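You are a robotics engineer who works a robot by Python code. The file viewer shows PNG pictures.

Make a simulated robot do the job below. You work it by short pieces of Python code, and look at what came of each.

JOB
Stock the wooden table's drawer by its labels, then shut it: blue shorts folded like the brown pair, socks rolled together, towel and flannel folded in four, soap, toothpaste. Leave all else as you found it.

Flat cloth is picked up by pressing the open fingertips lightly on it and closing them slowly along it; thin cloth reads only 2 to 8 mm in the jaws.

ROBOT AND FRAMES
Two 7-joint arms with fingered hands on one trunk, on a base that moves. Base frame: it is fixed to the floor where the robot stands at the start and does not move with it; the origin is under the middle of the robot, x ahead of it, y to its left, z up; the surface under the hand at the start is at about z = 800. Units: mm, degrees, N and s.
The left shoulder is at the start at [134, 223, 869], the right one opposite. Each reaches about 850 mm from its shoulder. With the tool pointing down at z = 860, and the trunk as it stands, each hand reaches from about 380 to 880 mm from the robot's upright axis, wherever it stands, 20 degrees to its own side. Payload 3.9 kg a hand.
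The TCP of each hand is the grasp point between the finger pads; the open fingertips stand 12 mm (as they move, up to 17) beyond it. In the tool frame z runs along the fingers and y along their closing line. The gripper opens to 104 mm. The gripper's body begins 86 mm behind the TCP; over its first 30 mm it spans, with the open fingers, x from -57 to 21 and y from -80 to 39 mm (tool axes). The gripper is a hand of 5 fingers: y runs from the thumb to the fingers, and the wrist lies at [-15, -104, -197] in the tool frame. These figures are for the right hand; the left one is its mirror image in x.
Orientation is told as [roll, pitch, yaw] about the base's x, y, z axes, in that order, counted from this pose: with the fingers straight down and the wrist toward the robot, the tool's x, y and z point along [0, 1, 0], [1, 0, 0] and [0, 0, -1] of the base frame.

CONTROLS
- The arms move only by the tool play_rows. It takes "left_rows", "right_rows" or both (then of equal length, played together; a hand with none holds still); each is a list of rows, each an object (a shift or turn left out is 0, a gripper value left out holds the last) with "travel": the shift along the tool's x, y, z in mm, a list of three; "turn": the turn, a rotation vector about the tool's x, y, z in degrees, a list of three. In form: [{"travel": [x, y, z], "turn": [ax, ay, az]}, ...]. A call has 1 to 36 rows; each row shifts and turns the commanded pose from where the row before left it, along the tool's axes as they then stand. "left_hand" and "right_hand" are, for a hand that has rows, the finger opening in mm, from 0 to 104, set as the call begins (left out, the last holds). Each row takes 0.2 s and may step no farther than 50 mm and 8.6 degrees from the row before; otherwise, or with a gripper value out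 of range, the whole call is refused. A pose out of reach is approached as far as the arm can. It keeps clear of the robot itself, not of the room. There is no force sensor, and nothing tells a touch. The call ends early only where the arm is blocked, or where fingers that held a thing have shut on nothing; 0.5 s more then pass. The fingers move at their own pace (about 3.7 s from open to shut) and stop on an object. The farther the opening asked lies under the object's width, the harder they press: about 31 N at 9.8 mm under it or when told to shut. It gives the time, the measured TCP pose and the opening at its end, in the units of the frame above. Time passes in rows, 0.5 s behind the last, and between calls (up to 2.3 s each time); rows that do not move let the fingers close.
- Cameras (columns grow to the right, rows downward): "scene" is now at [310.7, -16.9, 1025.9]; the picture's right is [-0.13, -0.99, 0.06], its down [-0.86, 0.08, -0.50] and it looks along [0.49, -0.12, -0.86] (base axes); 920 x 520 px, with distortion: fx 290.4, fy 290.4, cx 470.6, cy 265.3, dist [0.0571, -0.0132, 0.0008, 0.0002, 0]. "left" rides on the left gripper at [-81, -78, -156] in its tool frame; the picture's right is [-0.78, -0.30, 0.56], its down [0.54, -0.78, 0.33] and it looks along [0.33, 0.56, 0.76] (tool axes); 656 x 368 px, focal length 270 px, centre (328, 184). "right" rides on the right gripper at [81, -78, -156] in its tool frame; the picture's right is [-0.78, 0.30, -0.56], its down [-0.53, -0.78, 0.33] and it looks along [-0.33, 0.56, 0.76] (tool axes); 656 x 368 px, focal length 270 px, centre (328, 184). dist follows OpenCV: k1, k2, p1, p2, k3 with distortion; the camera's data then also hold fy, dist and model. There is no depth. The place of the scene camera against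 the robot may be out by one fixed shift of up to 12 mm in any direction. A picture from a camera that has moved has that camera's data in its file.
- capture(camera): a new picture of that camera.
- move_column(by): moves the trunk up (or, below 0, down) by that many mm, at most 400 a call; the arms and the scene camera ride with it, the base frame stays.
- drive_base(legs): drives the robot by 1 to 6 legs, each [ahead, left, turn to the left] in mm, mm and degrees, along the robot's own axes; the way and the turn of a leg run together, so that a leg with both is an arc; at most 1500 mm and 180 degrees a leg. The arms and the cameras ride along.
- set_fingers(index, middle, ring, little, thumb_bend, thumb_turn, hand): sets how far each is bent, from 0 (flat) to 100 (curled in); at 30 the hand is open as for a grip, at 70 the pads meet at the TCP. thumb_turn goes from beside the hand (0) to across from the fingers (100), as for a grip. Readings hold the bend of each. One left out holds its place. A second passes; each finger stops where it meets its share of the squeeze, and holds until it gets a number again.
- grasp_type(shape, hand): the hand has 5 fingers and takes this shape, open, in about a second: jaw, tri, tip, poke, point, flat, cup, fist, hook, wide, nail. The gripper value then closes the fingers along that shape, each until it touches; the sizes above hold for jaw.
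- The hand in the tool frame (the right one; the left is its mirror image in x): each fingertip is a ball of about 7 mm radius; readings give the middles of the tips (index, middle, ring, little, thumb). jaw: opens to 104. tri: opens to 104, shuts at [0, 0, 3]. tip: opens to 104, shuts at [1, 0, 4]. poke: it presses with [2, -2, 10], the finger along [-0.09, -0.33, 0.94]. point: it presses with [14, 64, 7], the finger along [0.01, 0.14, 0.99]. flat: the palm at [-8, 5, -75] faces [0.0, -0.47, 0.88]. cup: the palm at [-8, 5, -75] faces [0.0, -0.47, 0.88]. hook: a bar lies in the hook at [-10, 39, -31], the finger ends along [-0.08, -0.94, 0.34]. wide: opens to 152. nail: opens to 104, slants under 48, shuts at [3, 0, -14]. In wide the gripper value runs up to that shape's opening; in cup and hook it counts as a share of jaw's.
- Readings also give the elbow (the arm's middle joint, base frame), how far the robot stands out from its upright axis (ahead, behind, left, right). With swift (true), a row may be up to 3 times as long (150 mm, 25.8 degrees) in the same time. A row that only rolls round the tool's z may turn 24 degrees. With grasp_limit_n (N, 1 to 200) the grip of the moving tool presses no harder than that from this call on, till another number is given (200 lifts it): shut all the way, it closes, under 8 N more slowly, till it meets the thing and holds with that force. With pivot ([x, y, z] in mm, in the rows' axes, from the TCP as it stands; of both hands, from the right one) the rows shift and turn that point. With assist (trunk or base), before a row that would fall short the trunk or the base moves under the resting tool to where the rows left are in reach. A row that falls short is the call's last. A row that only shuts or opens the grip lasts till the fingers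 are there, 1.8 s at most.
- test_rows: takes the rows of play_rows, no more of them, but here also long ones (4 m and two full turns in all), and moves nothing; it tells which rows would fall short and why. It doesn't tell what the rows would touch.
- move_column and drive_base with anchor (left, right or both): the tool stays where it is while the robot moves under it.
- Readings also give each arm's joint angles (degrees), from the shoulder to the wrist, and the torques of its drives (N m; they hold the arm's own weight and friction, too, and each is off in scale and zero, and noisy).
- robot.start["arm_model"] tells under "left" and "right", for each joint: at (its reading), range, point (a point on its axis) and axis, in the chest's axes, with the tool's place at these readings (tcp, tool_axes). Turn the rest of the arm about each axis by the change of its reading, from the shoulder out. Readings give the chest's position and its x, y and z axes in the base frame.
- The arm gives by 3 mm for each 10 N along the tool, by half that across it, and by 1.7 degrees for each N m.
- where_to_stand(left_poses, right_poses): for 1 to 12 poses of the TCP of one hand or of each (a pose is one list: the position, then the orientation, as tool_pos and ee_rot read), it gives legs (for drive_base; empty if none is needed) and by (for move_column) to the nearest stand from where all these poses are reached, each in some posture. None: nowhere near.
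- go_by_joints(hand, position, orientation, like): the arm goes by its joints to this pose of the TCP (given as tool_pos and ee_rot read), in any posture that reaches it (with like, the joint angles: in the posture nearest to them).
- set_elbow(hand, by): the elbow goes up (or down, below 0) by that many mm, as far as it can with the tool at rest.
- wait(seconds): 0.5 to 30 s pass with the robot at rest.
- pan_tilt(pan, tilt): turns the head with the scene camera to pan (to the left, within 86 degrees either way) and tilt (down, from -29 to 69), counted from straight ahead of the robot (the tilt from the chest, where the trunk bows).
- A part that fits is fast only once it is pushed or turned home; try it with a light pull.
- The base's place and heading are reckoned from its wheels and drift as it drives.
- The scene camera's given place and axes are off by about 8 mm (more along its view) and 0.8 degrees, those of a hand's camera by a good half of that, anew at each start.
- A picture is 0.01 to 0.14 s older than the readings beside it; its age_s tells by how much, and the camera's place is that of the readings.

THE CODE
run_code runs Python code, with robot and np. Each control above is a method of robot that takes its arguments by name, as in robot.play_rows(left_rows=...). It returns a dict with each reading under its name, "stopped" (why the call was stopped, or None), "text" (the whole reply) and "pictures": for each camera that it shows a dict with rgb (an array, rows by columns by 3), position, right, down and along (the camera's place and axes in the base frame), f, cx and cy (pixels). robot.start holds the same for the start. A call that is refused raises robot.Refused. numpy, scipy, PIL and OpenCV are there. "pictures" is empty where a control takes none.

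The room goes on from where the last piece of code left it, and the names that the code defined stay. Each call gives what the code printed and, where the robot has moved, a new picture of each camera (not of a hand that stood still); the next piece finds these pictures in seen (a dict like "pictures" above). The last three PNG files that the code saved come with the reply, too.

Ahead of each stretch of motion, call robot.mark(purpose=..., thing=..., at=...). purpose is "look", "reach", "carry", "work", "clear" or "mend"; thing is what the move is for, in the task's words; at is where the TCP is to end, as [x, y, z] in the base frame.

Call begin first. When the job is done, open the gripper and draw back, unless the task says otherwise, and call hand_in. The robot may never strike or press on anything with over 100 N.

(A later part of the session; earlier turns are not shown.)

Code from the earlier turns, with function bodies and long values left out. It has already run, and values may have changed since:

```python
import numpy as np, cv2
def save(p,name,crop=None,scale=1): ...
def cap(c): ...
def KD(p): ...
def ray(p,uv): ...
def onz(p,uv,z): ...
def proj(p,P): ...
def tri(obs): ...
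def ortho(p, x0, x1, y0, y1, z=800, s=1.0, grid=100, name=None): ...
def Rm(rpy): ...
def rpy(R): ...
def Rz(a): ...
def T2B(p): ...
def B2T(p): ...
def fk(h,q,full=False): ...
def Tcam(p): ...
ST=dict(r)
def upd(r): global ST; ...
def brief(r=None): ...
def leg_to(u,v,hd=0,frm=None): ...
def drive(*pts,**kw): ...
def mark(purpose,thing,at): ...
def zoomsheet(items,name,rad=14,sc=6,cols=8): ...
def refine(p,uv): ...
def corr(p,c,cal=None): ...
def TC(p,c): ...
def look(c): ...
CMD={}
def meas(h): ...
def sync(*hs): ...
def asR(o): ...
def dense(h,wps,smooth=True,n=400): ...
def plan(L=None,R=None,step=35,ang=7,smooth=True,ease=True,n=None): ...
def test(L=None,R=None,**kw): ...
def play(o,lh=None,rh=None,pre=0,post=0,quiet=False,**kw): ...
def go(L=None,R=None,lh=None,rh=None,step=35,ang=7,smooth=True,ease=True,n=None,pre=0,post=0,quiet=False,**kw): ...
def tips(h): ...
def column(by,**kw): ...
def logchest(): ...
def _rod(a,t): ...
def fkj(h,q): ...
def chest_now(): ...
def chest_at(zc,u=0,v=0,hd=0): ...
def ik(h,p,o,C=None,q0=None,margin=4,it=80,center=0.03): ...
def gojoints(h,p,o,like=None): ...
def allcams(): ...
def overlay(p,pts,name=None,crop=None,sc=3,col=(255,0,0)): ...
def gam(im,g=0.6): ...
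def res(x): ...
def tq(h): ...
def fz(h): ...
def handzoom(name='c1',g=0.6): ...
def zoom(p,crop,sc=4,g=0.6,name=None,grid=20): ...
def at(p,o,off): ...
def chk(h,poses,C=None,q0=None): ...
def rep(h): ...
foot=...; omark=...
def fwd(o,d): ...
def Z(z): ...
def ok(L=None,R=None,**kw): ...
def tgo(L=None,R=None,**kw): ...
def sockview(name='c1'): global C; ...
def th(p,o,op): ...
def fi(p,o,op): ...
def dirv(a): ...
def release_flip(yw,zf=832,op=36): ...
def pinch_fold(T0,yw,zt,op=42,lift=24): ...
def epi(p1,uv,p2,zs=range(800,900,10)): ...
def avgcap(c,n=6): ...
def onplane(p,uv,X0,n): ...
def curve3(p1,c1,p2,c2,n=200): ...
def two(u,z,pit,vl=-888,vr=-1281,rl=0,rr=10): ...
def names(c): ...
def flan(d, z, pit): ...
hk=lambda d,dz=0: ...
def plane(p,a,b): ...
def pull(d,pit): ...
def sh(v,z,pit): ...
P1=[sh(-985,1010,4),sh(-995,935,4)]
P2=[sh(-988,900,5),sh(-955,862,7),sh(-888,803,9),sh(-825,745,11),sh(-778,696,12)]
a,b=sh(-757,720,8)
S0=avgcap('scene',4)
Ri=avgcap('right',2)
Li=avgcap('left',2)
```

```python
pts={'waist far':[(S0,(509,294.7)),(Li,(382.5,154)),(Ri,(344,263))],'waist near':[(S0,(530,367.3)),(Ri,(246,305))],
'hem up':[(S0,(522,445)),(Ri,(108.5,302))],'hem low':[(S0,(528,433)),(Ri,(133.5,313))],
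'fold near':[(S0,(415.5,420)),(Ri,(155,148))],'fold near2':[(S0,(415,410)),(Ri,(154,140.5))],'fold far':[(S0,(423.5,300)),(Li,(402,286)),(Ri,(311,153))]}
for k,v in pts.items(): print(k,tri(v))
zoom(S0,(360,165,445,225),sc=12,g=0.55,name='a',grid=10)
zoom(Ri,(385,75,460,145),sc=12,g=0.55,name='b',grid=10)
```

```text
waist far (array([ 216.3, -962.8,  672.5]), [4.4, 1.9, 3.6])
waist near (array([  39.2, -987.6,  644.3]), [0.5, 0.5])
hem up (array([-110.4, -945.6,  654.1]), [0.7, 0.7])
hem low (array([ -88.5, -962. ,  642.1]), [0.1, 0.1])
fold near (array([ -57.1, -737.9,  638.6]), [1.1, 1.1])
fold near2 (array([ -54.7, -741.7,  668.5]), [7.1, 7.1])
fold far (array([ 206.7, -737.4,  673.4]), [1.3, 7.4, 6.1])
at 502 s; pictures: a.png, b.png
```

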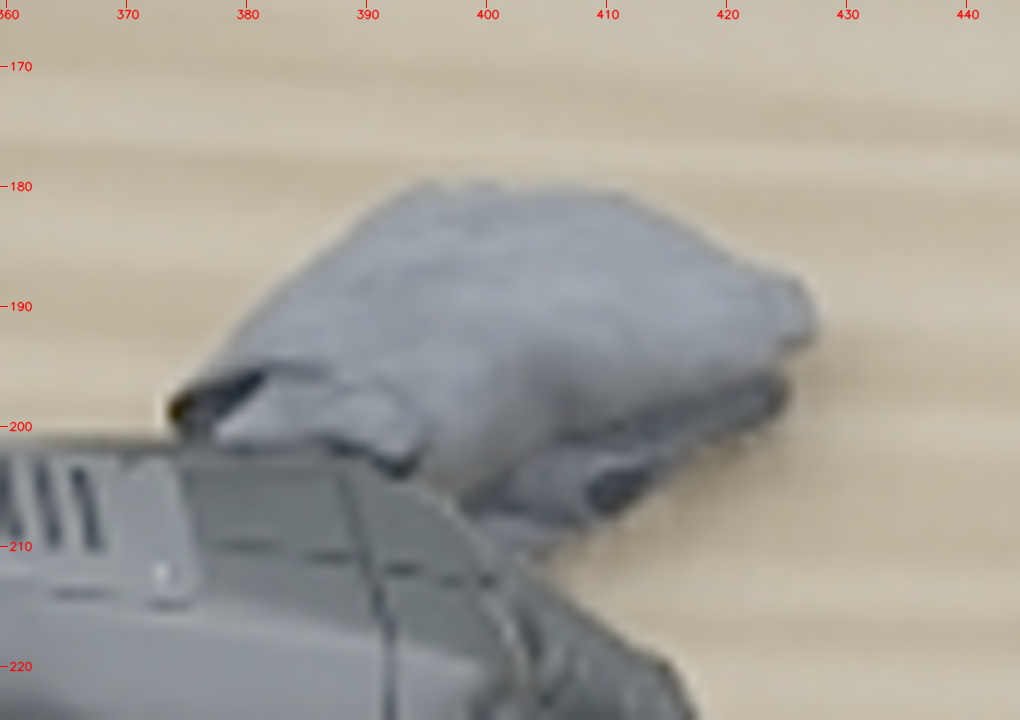

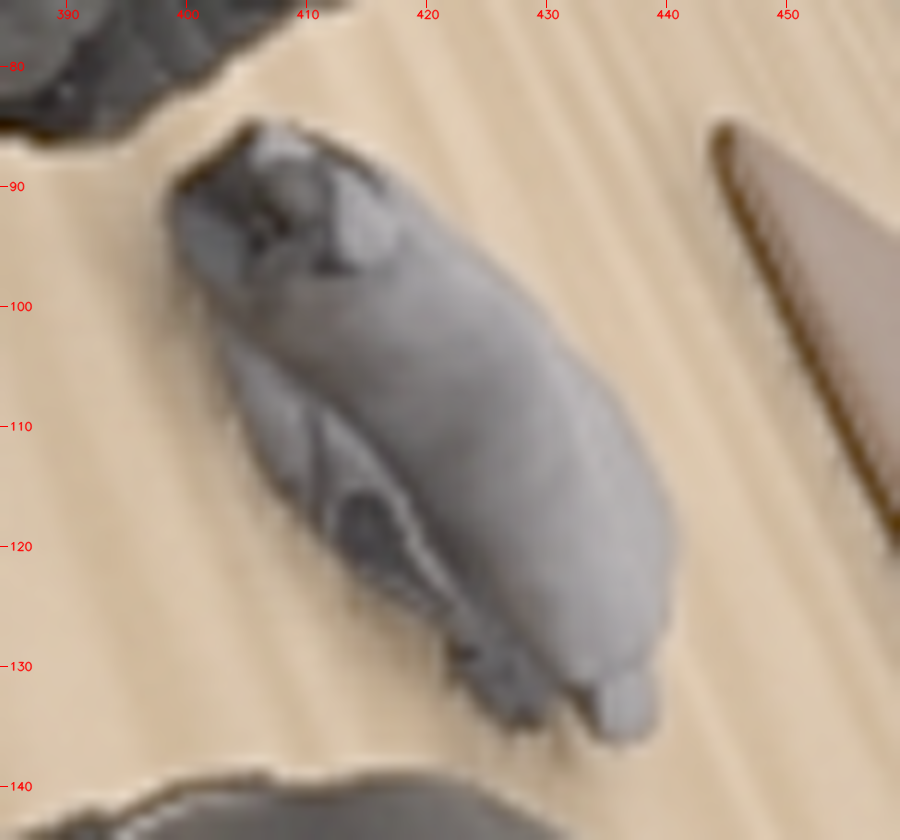

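```python
mark('reach','socks',(460,-665,815))
r=tgo(L=[((135,-680,950),[0,-14,-50]),((100,-620,1020),[0,-18,-20])],R=[((150,-930,965),[0,-14,53]),((340,-870,1010),[0,-20,52])],rh=104,step=42,ang=8,quiet=True)
r=drive((-312,-690,-1.5));print(r['stopped']);sync()
r=column(-130);print(r['stopped']);brief()
r=upd(robot.pan_tilt(pan=0,tilt=30));sync()
S0=avgcap('scene',4);Ri=avgcap('right',3);Li=avgcap('left',3)
bx=(350,570,-780,-560)
save(np.hstack([omark(p_,bx,foot('right'),z=812,s=2.4,g=0.6) for p_ in (S0,Li,Ri)]),'a');save(gam(np.vstack([Li['rgb'],Ri['rgb']]),0.55),'c',scale=1.8)
```

```text
None
None
t=508.9 stopped=None base(T)=[-311.9 -686.6] hd=-1.5 chest=[-255.2 -689.7  973.4] trunk=[-101.0, 291.0] out=[760.0, 450.0, 620.0, 370.0]
 left p=[ 138.9 -463.5  884.8] o=[ -0.4 -17.9 -19.8] open=44.8 elbow=[-139.1 -152.4  916. ] q=[ 58.  77. -14. 144.  69. -73.  44.]
 right p=[ 377.1 -713.4  881.5] o=[ -0.3 -19.8  52.2] open=101.8 elbow=[  77.9 -993.7  862. ] q=[ 86.  15. -37.  77.  64. -71. -12.]
at 510 s; pictures: scene, right, left, a.png, c.png
```

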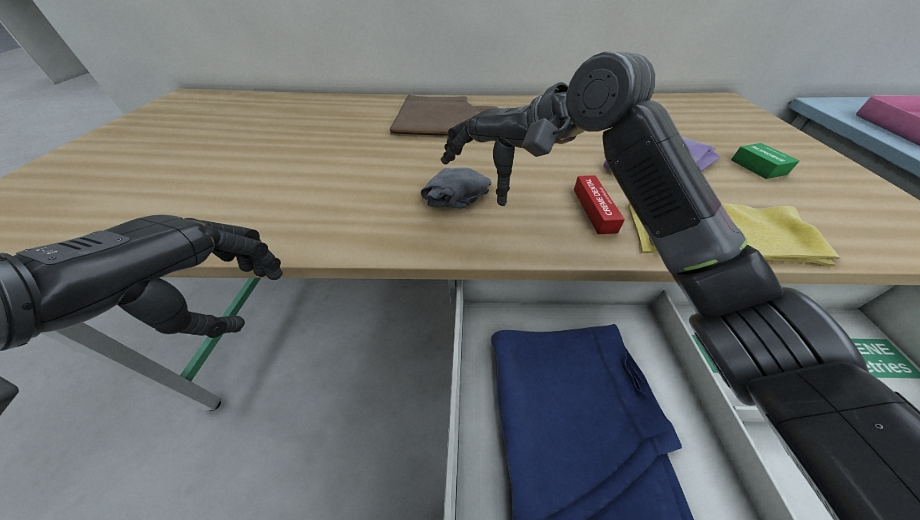

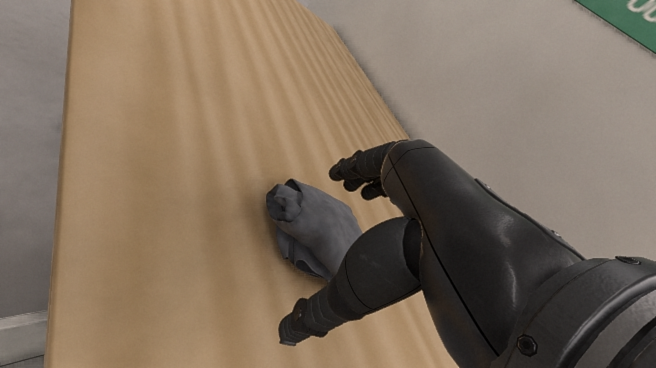

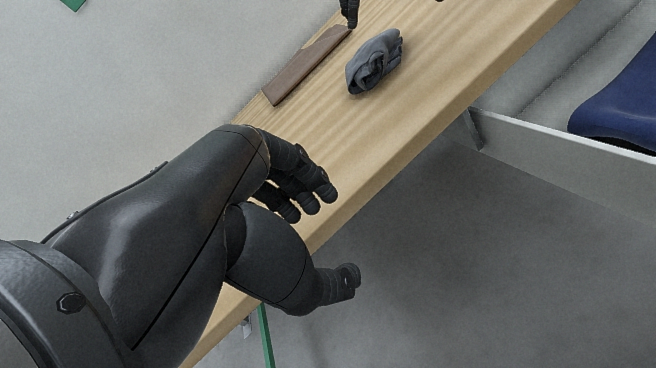

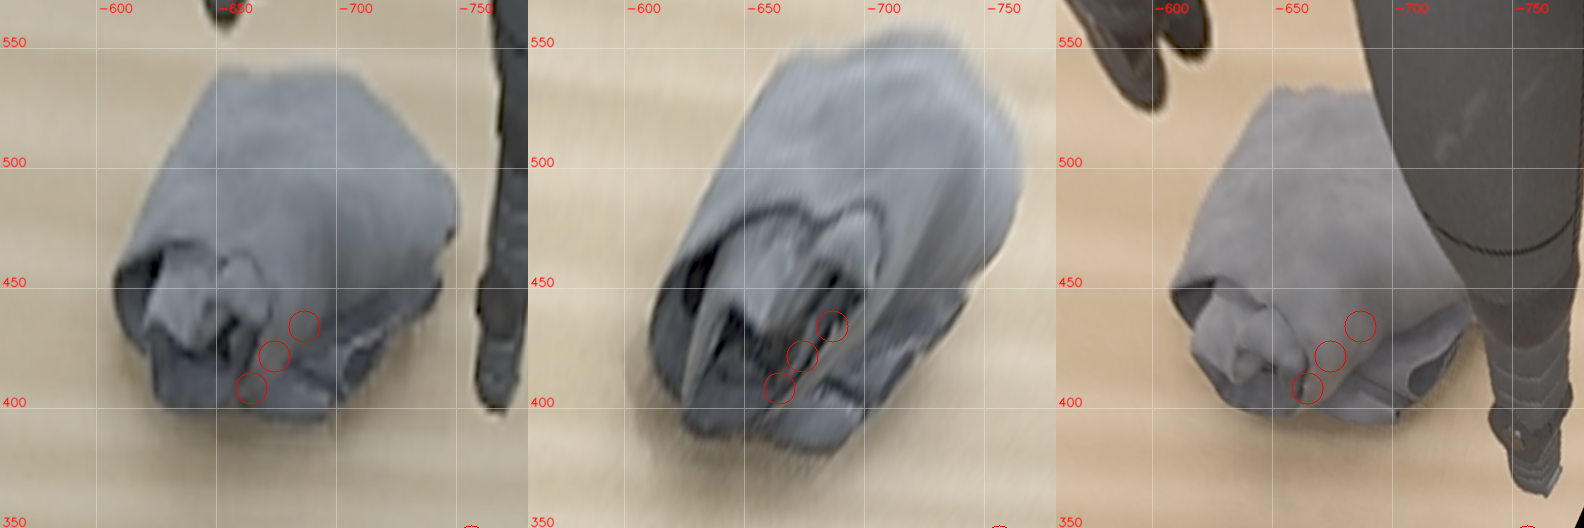

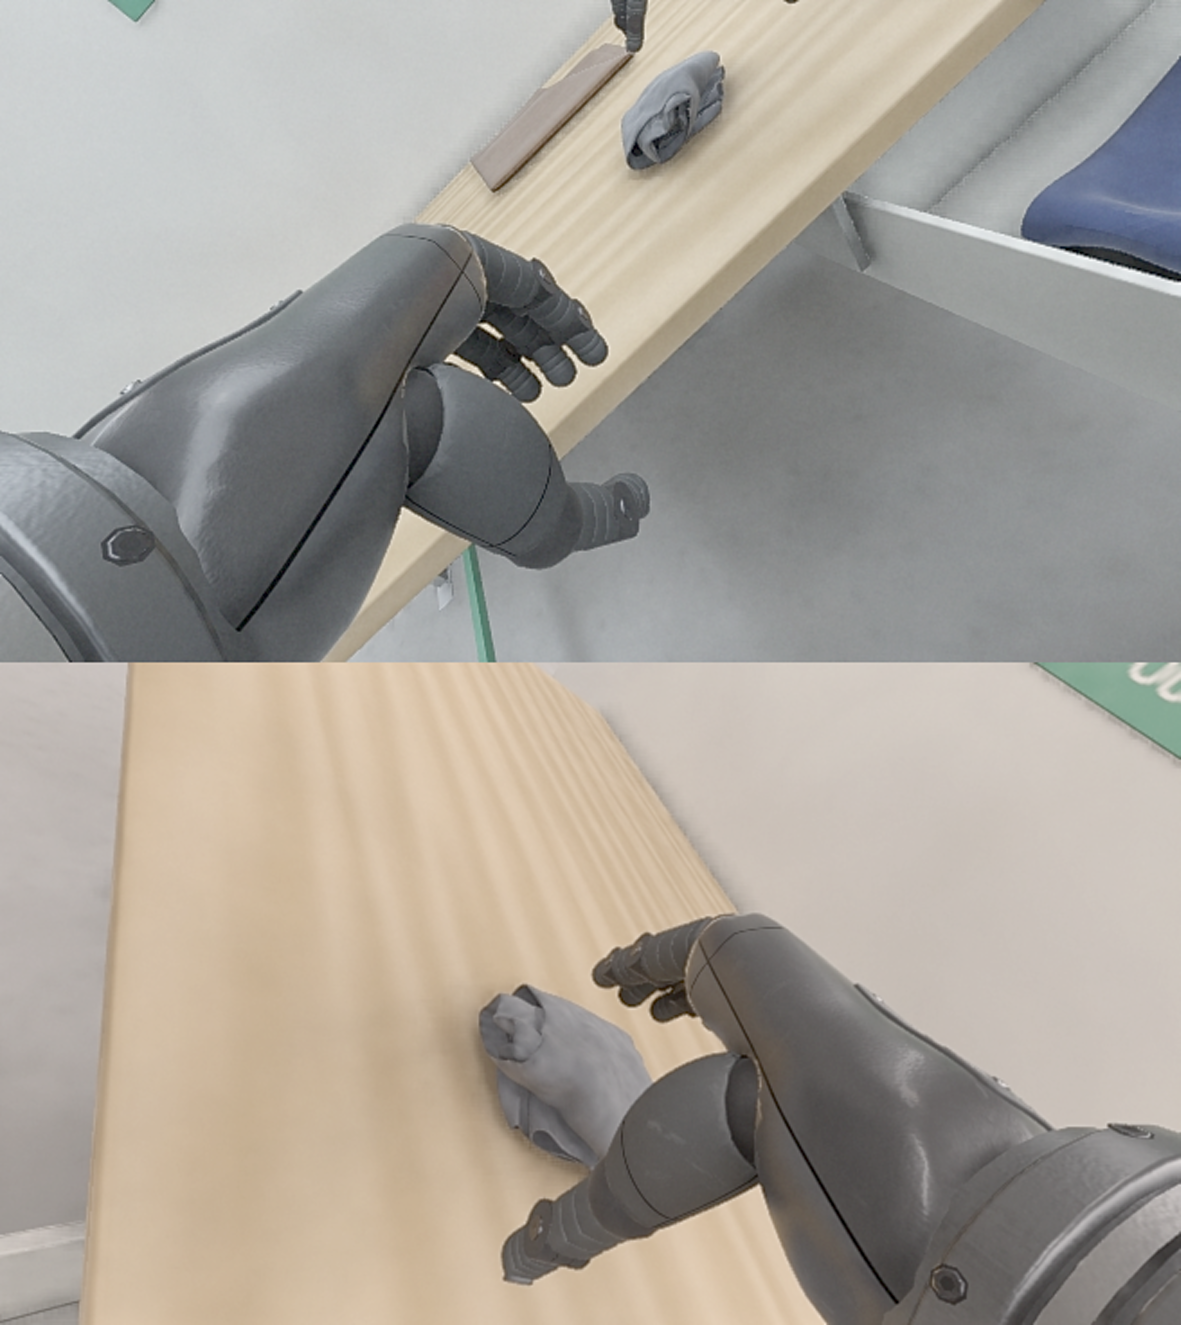

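```python
r=upd(robot.grasp_type(shape='wide',hand='right'));sync()
oS=[0,-7,54]
cS=np.array([448,-675,0.])
chk('right',[(cS+Z(812),oS)])
r=tgo(R=[((420,-692,880),[0,-12,53]),(cS+Z(858),oS)],rh=128,step=18)
pR,RR=CMD['right'];print((tips('right')-pR)@RR);print(tips('right'))
S0=avgcap('scene',3);Ri=avgcap('right',3);Li=avgcap('left',2)
save(np.hstack([omark(p_,bx,foot('right'),z=810,s=2.4,g=0.6) for p_ in (S0,Ri)]),'a')
```

```text
r [ 448. -675.  812.] [0, -7, 54] err 0.0 [101.  -4. -45.  26.  70. -65. -35.] elb [ 102. -882.  943.] wr [ 385. -787.  995.]
right err [0.8 0.5 0.1]
t=512.9 stopped=None base(T)=[-311.9 -686.5] hd=-1.5 chest=[-253.8 -689.2  973. ] trunk=[-101.0, 291.0] out=[840.0, 440.0, 620.0, 280.0]
 left p=[ 140.3 -463.6  882.8] o=[ -0.5 -17.8 -19.8] open=44.8 elbow=[-138.1 -152.6  915. ] q=[ 58.  77. -15. 144.  69. -73.  44.]
 right p=[ 448.8 -674.5  858.1] o=[ 0.2 -7.  54.1] open=128.3 elbow=[ 100.9 -873.8  974. ] q=[107.  -6. -40.  22.  67. -70. -36.]
[[  6.   72.3  -5.4]
 [-11.1  72.   -2.8]
 [-29.   73.6  -7.1]
 [-43.8  69.3 -28.2]
 [  0.2 -70.1  -4.1]]
[[ 484.9 -613.9  872.2]
 [ 498.8 -623.9  869.6]
 [ 513.8 -633.7  874. ]
 [ 521.8 -647.9  894.5]
 [ 406.7 -731.6  853.5]]
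at 513 s; pictures: scene, right, a.png
```

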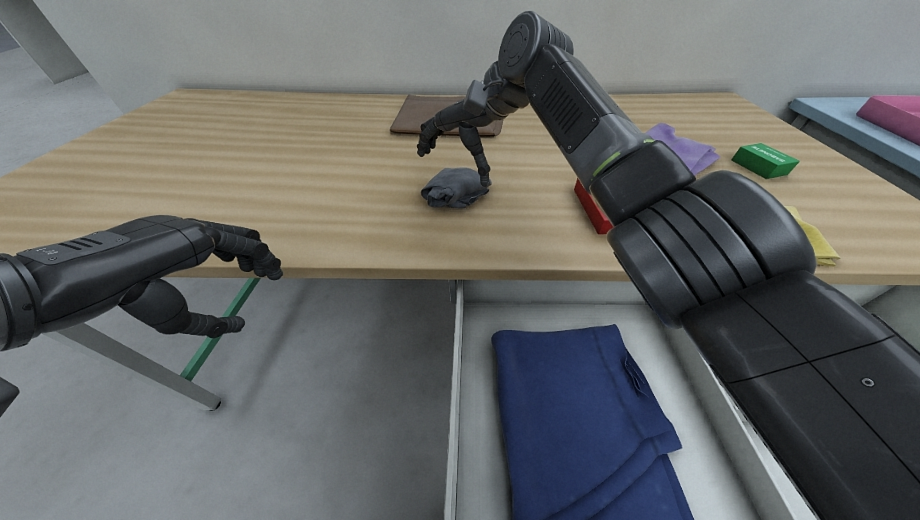

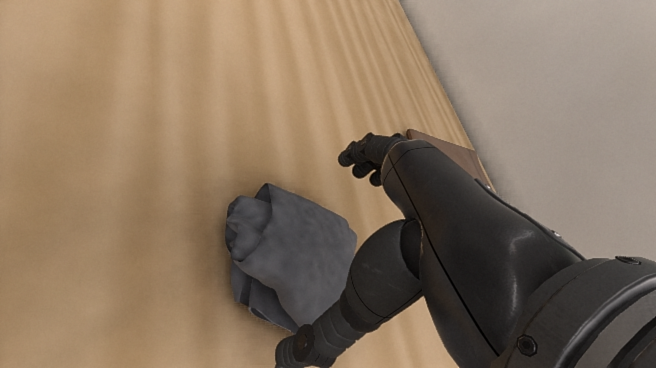

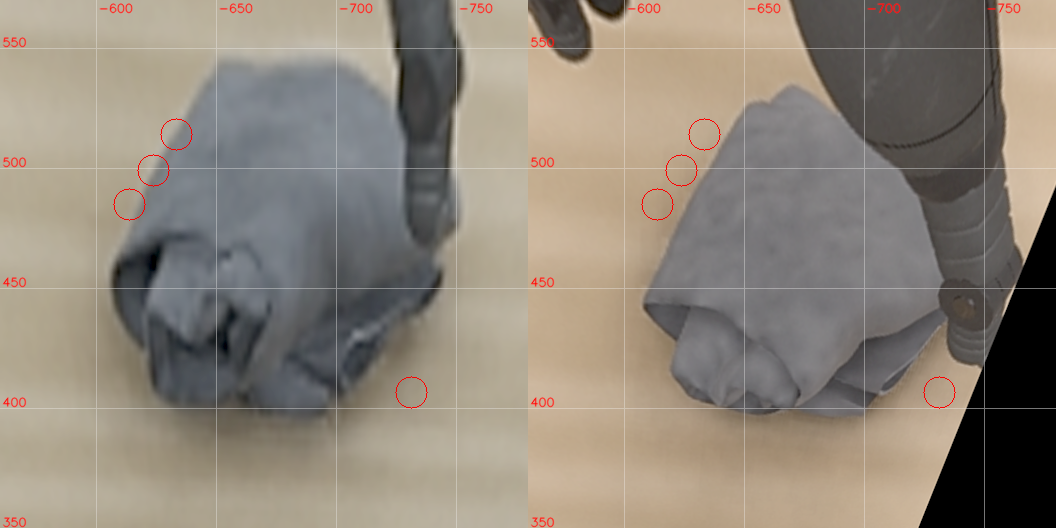

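```python
c0=np.array([448,-674,0.])
r=tgo(R=[(c0+Z(812.5),[0,-6.5,54])],step=16,quiet=True);rep('right')
mark('carry','socks',(170,-1150,690))
d=dirv(54)
r=tgo(R=[(c0-d*3+Z(815),[0,-5.5,54]),(c0-d*7+Z(814.5),[0,-4,54]),(c0-d*12+Z(813),[0,-2.5,54])],rh=32,n=17,ease=False,post=1,quiet=True);rep('right')
Ri0=avgcap('right',2)
r=tgo(R=[(c0-d*14+Z(840),[0,-4,54]),(c0-d*25+Z(885),[0,-8,54])],step=20,quiet=True);print(ST['right_opening'])
S0=avgcap('scene',3);Ri=avgcap('right',2);Li=avgcap('left',3)
save(np.hstack([zoom(S0,(410,100,530,220),sc=5,g=0.55),zoom(Li,(310,0,430,120),sc=5,g=0.55)]),'a')
save(gam(np.hstack([Ri0['rgb'][120:340,200:440],Ri['rgb'][120:340,200:440]]),0.55),'c',scale=3)
```

```text
right cmd [ 448.  -674.   812.5] err [ 0.   0.  -0.1] open 128.3 tq [27.7 -1.6  4.1  3.2]
[[ 484.1 -613.4  826.2]
 [ 498.  -623.4  823.7]
 [ 513.1 -633.1  828.1]
 [ 405.8 -731.1  808.1]]
right cmd [ 440.9 -683.7  813. ] err [0.2 0.3 1.1] open 16.3 tq [25.7  1.3  4.   1.5]
[[ 444.1 -670.1  810.6]
 [ 457.4 -680.6  810.8]
 [ 467.2 -693.3  813.5]
 [ 427.  -701.2  809.8]]
16.0
at 520 s; pictures: scene, right, a.png, c.png
```

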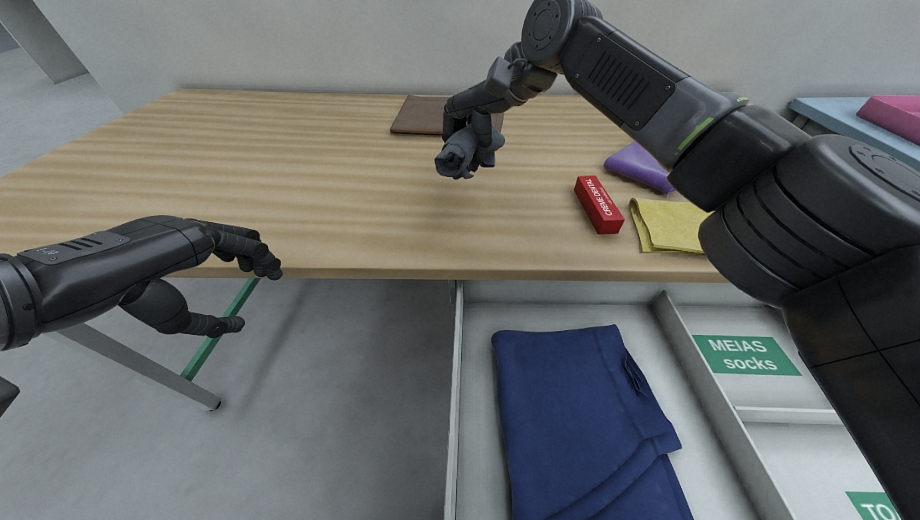

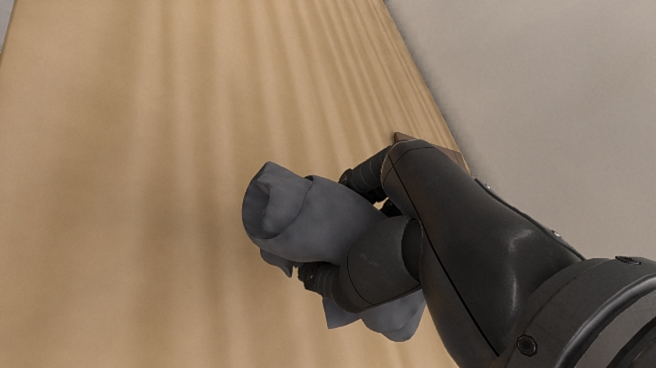

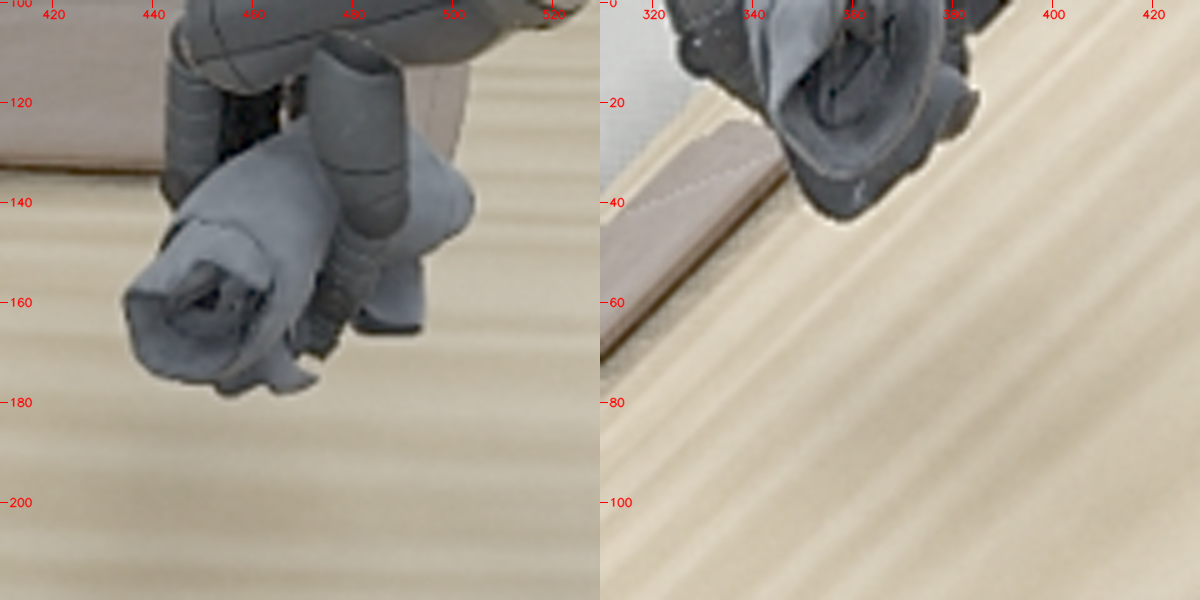

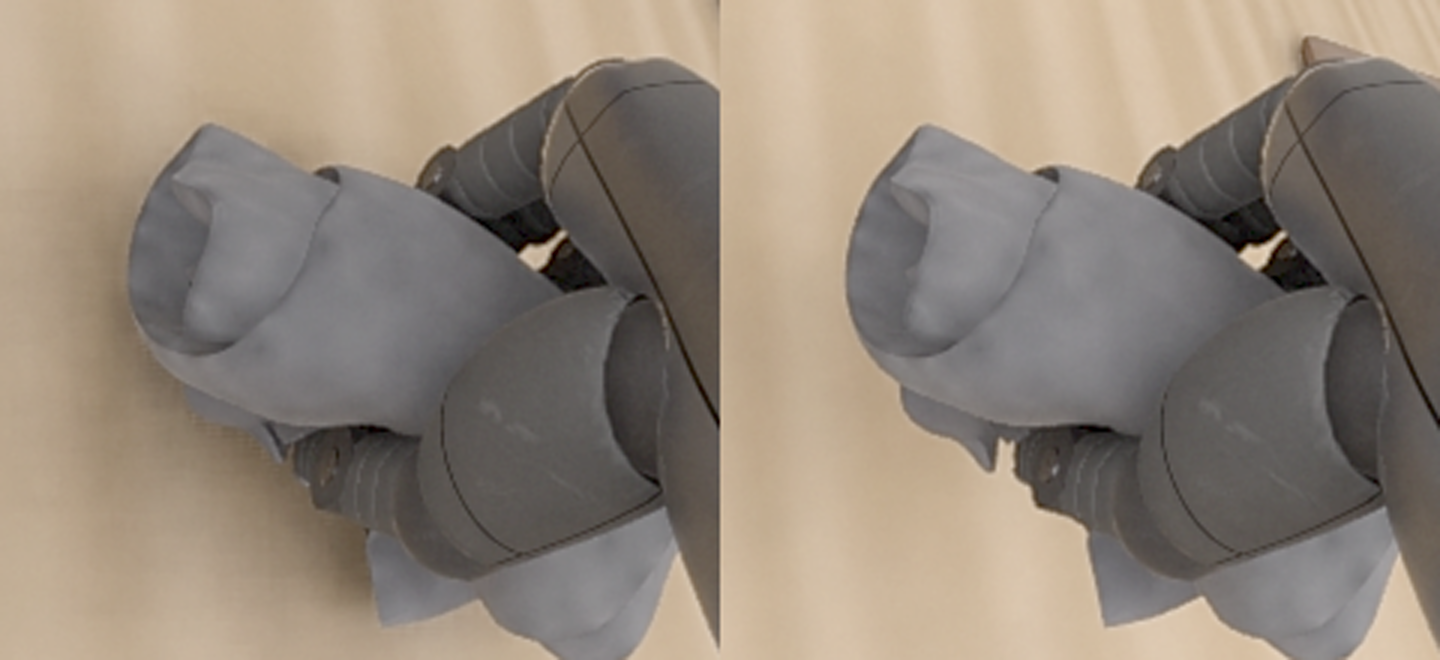

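```python
r=tgo(R=[((300,-715,895),[0,-12,53]),((165,-738,870),[0,-15,52])],L=[((170,-480,905),[0,-15,-28]),((200,-500,930),[0,-14,-35])],step=38,quiet=True)
r=drive((-342,-1095,-1.5));print(r['stopped']);sync();brief()
S0=avgcap('scene',4);Ri=avgcap('right',3);Li=avgcap('left',3)
save(gam(np.vstack([Li['rgb'],Ri['rgb']]),0.6),'c',scale=2);save(gam(S0['rgb'],0.7),'b',scale=1.6)
```

```text
None
t=526.1 stopped=None base(T)=[ -346.2 -1098.1] hd=-1.2 chest=[ -287.2 -1096.6   973.7] trunk=[-101.0, 290.0] out=[570.0, 450.0, 570.0, 520.0]
 left p=[ 166.5 -904.   929.8] o=[ -0.  -13.7 -35. ] open=44.8 elbow=[ -60.4 -615.2  893. ] q=[ 81.  55. -27. 124.  78. -86.  22.]
 right p=[  132.9 -1141.9   869.4] o=[  0.1 -15.   52.5] open=16.0 elbow=[  -32.6 -1560.7   989. ] q=[113.  49. -81. 127.  75. -52.  33.]
at 526 s; pictures: scene, right, left, c.png, b.png
```

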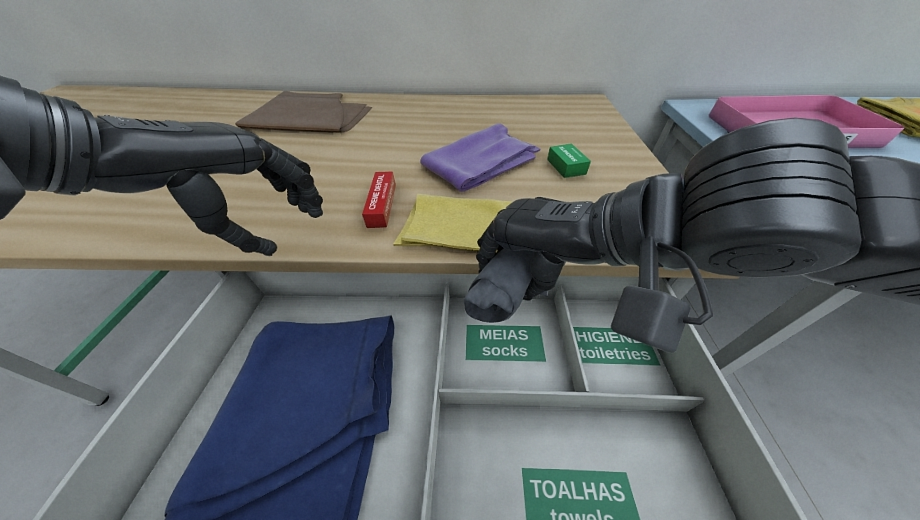

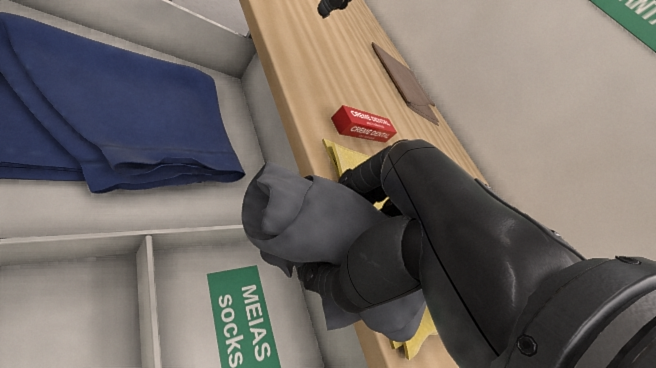

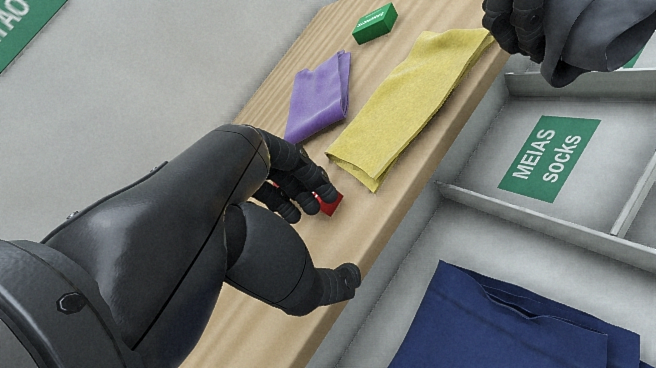

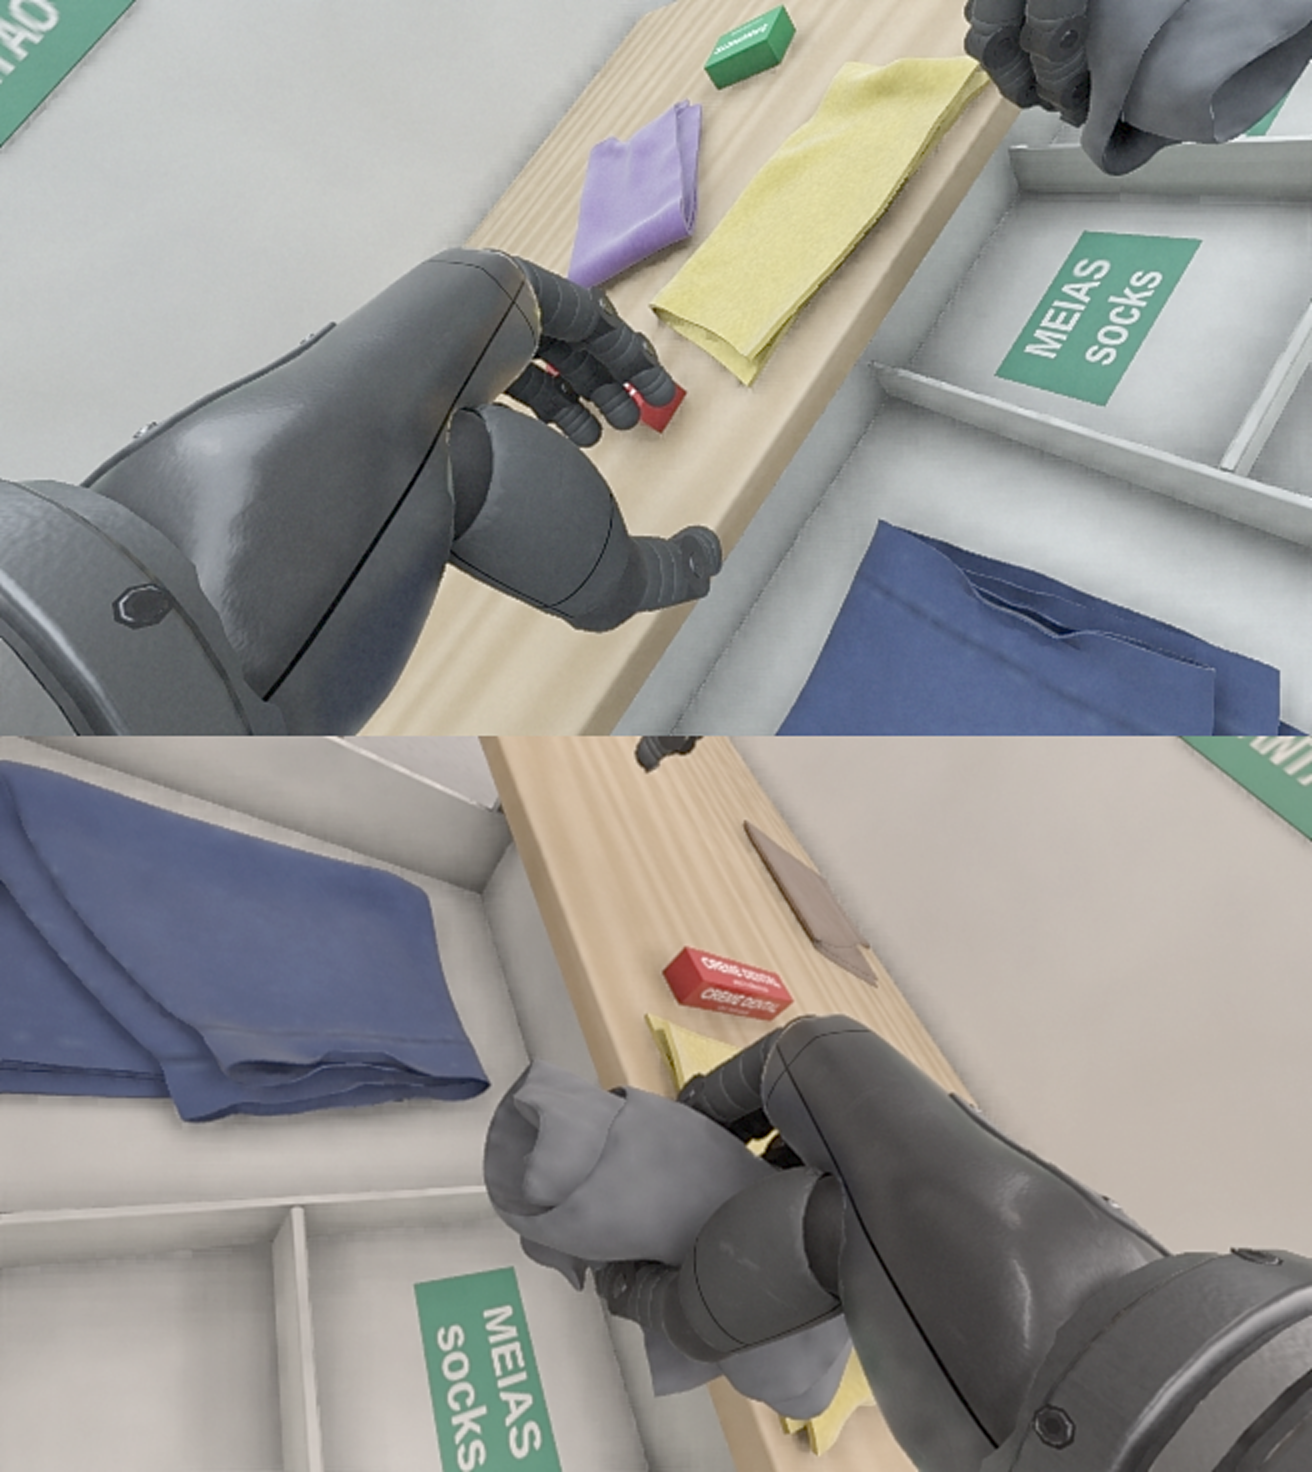

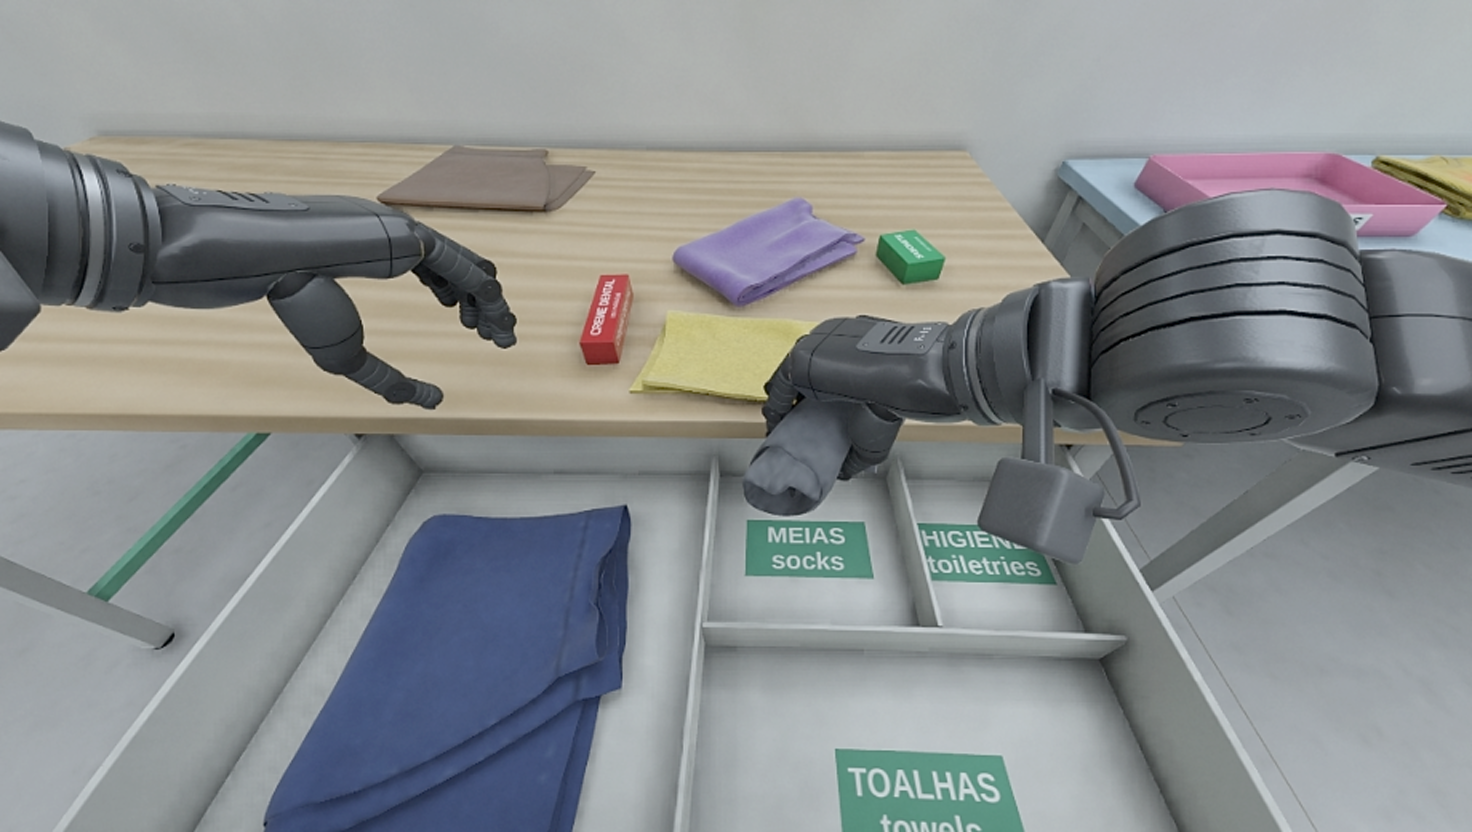

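```python
G_={'label FL':[(S0,(467,325)),(Li,(497.5,187.5)),(Ri,(256.5,265.5))],'label NL':[(S0,(466,359.5)),(Li,(552.5,202.5)),(Ri,(207,273.5))],'label FR':[(S0,(540,326)),(Li,(542,115.5))],'label NR':[(S0,(546,361.5)),(Li,(601,120))],
'T junction':[(S0,(440,390)),(Li,(613,237)),(Ri,(147.5,233))],'div back':[(S0,(446.5,286)),(Li,(436,182))],'div2 back':[(S0,(560.5,287.5)),(Li,(505,73.5))]}
for k,v in G_.items(): print(k,tri(v),tri([x for x in v if x[0] is not S0]) if len(v)==3 else '')
for uv in [(586,392.5),(704,398),(423,519)]: print(uv,onz(S0,uv,712))
print('table edge',onz(S0,(400,261.5),801),onz(S0,(620,267),801),onz(Li,(420,175),801))
```

```text
label FL (array([  202.8, -1100.8,   649.6]), [2.0, 3.5, 2.6]) (array([  202.7, -1101.8,   648.1]), [2.9, 2.9])
label NL (array([  132. , -1097.3,   652.3]), [1.7, 3.3, 2.2]) (array([  131.7, -1097.8,   650.9]), [2.6, 2.6])
label FR (array([  193.8, -1238.5,   653.8]), [2.7, 2.7]) 
label NR (array([  124.5, -1235.8,   652.7]), [2.5, 2.5]) 
T junction (array([   63.9, -1055.5,   700.1]), [3.0, 3.8, 1.4]) (array([   63. , -1054.2,   699.3]), [2.4, 2.4])
div back (array([  263.7, -1060.7,   698.6]), [0.2, 0.2]) 
div2 back (array([  254.5, -1282.5,   699.6]), [0.7, 0.7]) 
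(586, 392.5) [   54.4 -1267.8   712. ]
(704, 398) [   46.4 -1427.8   712. ]
(423, 519) [  -73.8 -1047.    712. ]
table edge [ 234.8 -992.3  801. ] [  213.9 -1343.3   801. ] [  221.9 -1020.5   801. ]
at 526 s; pictures: none, as the robot has not moved
```

```python
import inspect
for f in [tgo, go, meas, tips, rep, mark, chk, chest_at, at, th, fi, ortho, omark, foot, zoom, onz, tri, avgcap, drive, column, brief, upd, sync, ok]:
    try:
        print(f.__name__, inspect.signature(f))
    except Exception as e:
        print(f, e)
print(CMD)
ps = avgcap('scene',4); pr = avgcap('right',4); pl=avgcap('left',4)
save(ps['rgb'] if isinstance(ps,dict) else ps,'s.png') if False else None
print(type(ps), ps.keys())
```

```text
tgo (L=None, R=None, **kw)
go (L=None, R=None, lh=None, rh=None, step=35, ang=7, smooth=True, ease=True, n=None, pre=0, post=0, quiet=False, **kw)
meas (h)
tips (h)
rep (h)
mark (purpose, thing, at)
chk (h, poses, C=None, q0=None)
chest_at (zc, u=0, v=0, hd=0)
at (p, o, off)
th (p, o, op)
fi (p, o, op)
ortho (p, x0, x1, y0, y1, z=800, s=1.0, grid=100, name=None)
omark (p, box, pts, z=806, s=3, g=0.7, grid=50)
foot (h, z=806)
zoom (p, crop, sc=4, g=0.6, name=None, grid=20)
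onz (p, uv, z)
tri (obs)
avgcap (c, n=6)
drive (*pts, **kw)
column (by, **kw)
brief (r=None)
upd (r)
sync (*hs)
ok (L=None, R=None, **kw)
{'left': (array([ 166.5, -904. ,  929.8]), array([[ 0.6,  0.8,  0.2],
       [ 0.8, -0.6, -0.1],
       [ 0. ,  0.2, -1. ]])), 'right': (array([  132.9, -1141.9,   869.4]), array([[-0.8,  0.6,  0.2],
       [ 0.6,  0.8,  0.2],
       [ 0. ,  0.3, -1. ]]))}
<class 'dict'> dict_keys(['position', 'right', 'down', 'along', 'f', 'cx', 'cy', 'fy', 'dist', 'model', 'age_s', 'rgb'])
at 526 s; pictures: none, as the robot has not moved
```

```python
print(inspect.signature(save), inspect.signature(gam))
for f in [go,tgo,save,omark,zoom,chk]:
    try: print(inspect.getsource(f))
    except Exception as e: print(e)
from PIL import Image
Image.fromarray(np.clip(ps['rgb'],0,255).astype(np.uint8)).resize((1840,1040)).save('s.png')
Image.fromarray(np.clip(pr['rgb'],0,255).astype(np.uint8)).resize((1312,736)).save('r.png')
Image.fromarray(np.clip(pl['rgb'],0,255).astype(np.uint8)).resize((1312,736)).save('l.png')
```

```text
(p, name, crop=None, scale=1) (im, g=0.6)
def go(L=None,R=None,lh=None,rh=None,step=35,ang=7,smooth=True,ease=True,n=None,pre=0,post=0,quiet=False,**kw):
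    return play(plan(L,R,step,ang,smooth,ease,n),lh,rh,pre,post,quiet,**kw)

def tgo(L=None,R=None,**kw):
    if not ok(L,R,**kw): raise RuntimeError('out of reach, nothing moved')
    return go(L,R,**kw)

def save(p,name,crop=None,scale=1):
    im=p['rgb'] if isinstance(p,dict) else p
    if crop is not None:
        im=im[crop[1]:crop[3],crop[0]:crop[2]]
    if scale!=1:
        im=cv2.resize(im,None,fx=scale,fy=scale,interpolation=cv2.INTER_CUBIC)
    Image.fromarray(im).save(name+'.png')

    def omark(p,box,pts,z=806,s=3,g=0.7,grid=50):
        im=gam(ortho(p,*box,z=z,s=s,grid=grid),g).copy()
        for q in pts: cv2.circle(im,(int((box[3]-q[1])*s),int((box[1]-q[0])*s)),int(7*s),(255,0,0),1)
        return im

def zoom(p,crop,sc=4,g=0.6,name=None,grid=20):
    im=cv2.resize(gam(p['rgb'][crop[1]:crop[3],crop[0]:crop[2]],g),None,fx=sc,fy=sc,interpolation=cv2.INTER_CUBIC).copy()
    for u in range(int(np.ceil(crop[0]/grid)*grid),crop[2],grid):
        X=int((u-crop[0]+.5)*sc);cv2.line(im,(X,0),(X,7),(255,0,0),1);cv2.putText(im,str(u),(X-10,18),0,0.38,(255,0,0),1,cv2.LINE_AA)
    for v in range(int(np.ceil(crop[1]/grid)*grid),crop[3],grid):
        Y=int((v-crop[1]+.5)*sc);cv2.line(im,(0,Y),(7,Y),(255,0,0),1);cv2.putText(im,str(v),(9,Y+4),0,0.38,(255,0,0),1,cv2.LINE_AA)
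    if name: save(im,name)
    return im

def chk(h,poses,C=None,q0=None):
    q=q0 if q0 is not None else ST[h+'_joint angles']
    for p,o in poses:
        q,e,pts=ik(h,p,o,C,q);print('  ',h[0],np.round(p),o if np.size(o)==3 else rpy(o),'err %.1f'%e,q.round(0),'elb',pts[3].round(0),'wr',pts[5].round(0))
at 526 s; pictures: s.png, r.png, l.png
```

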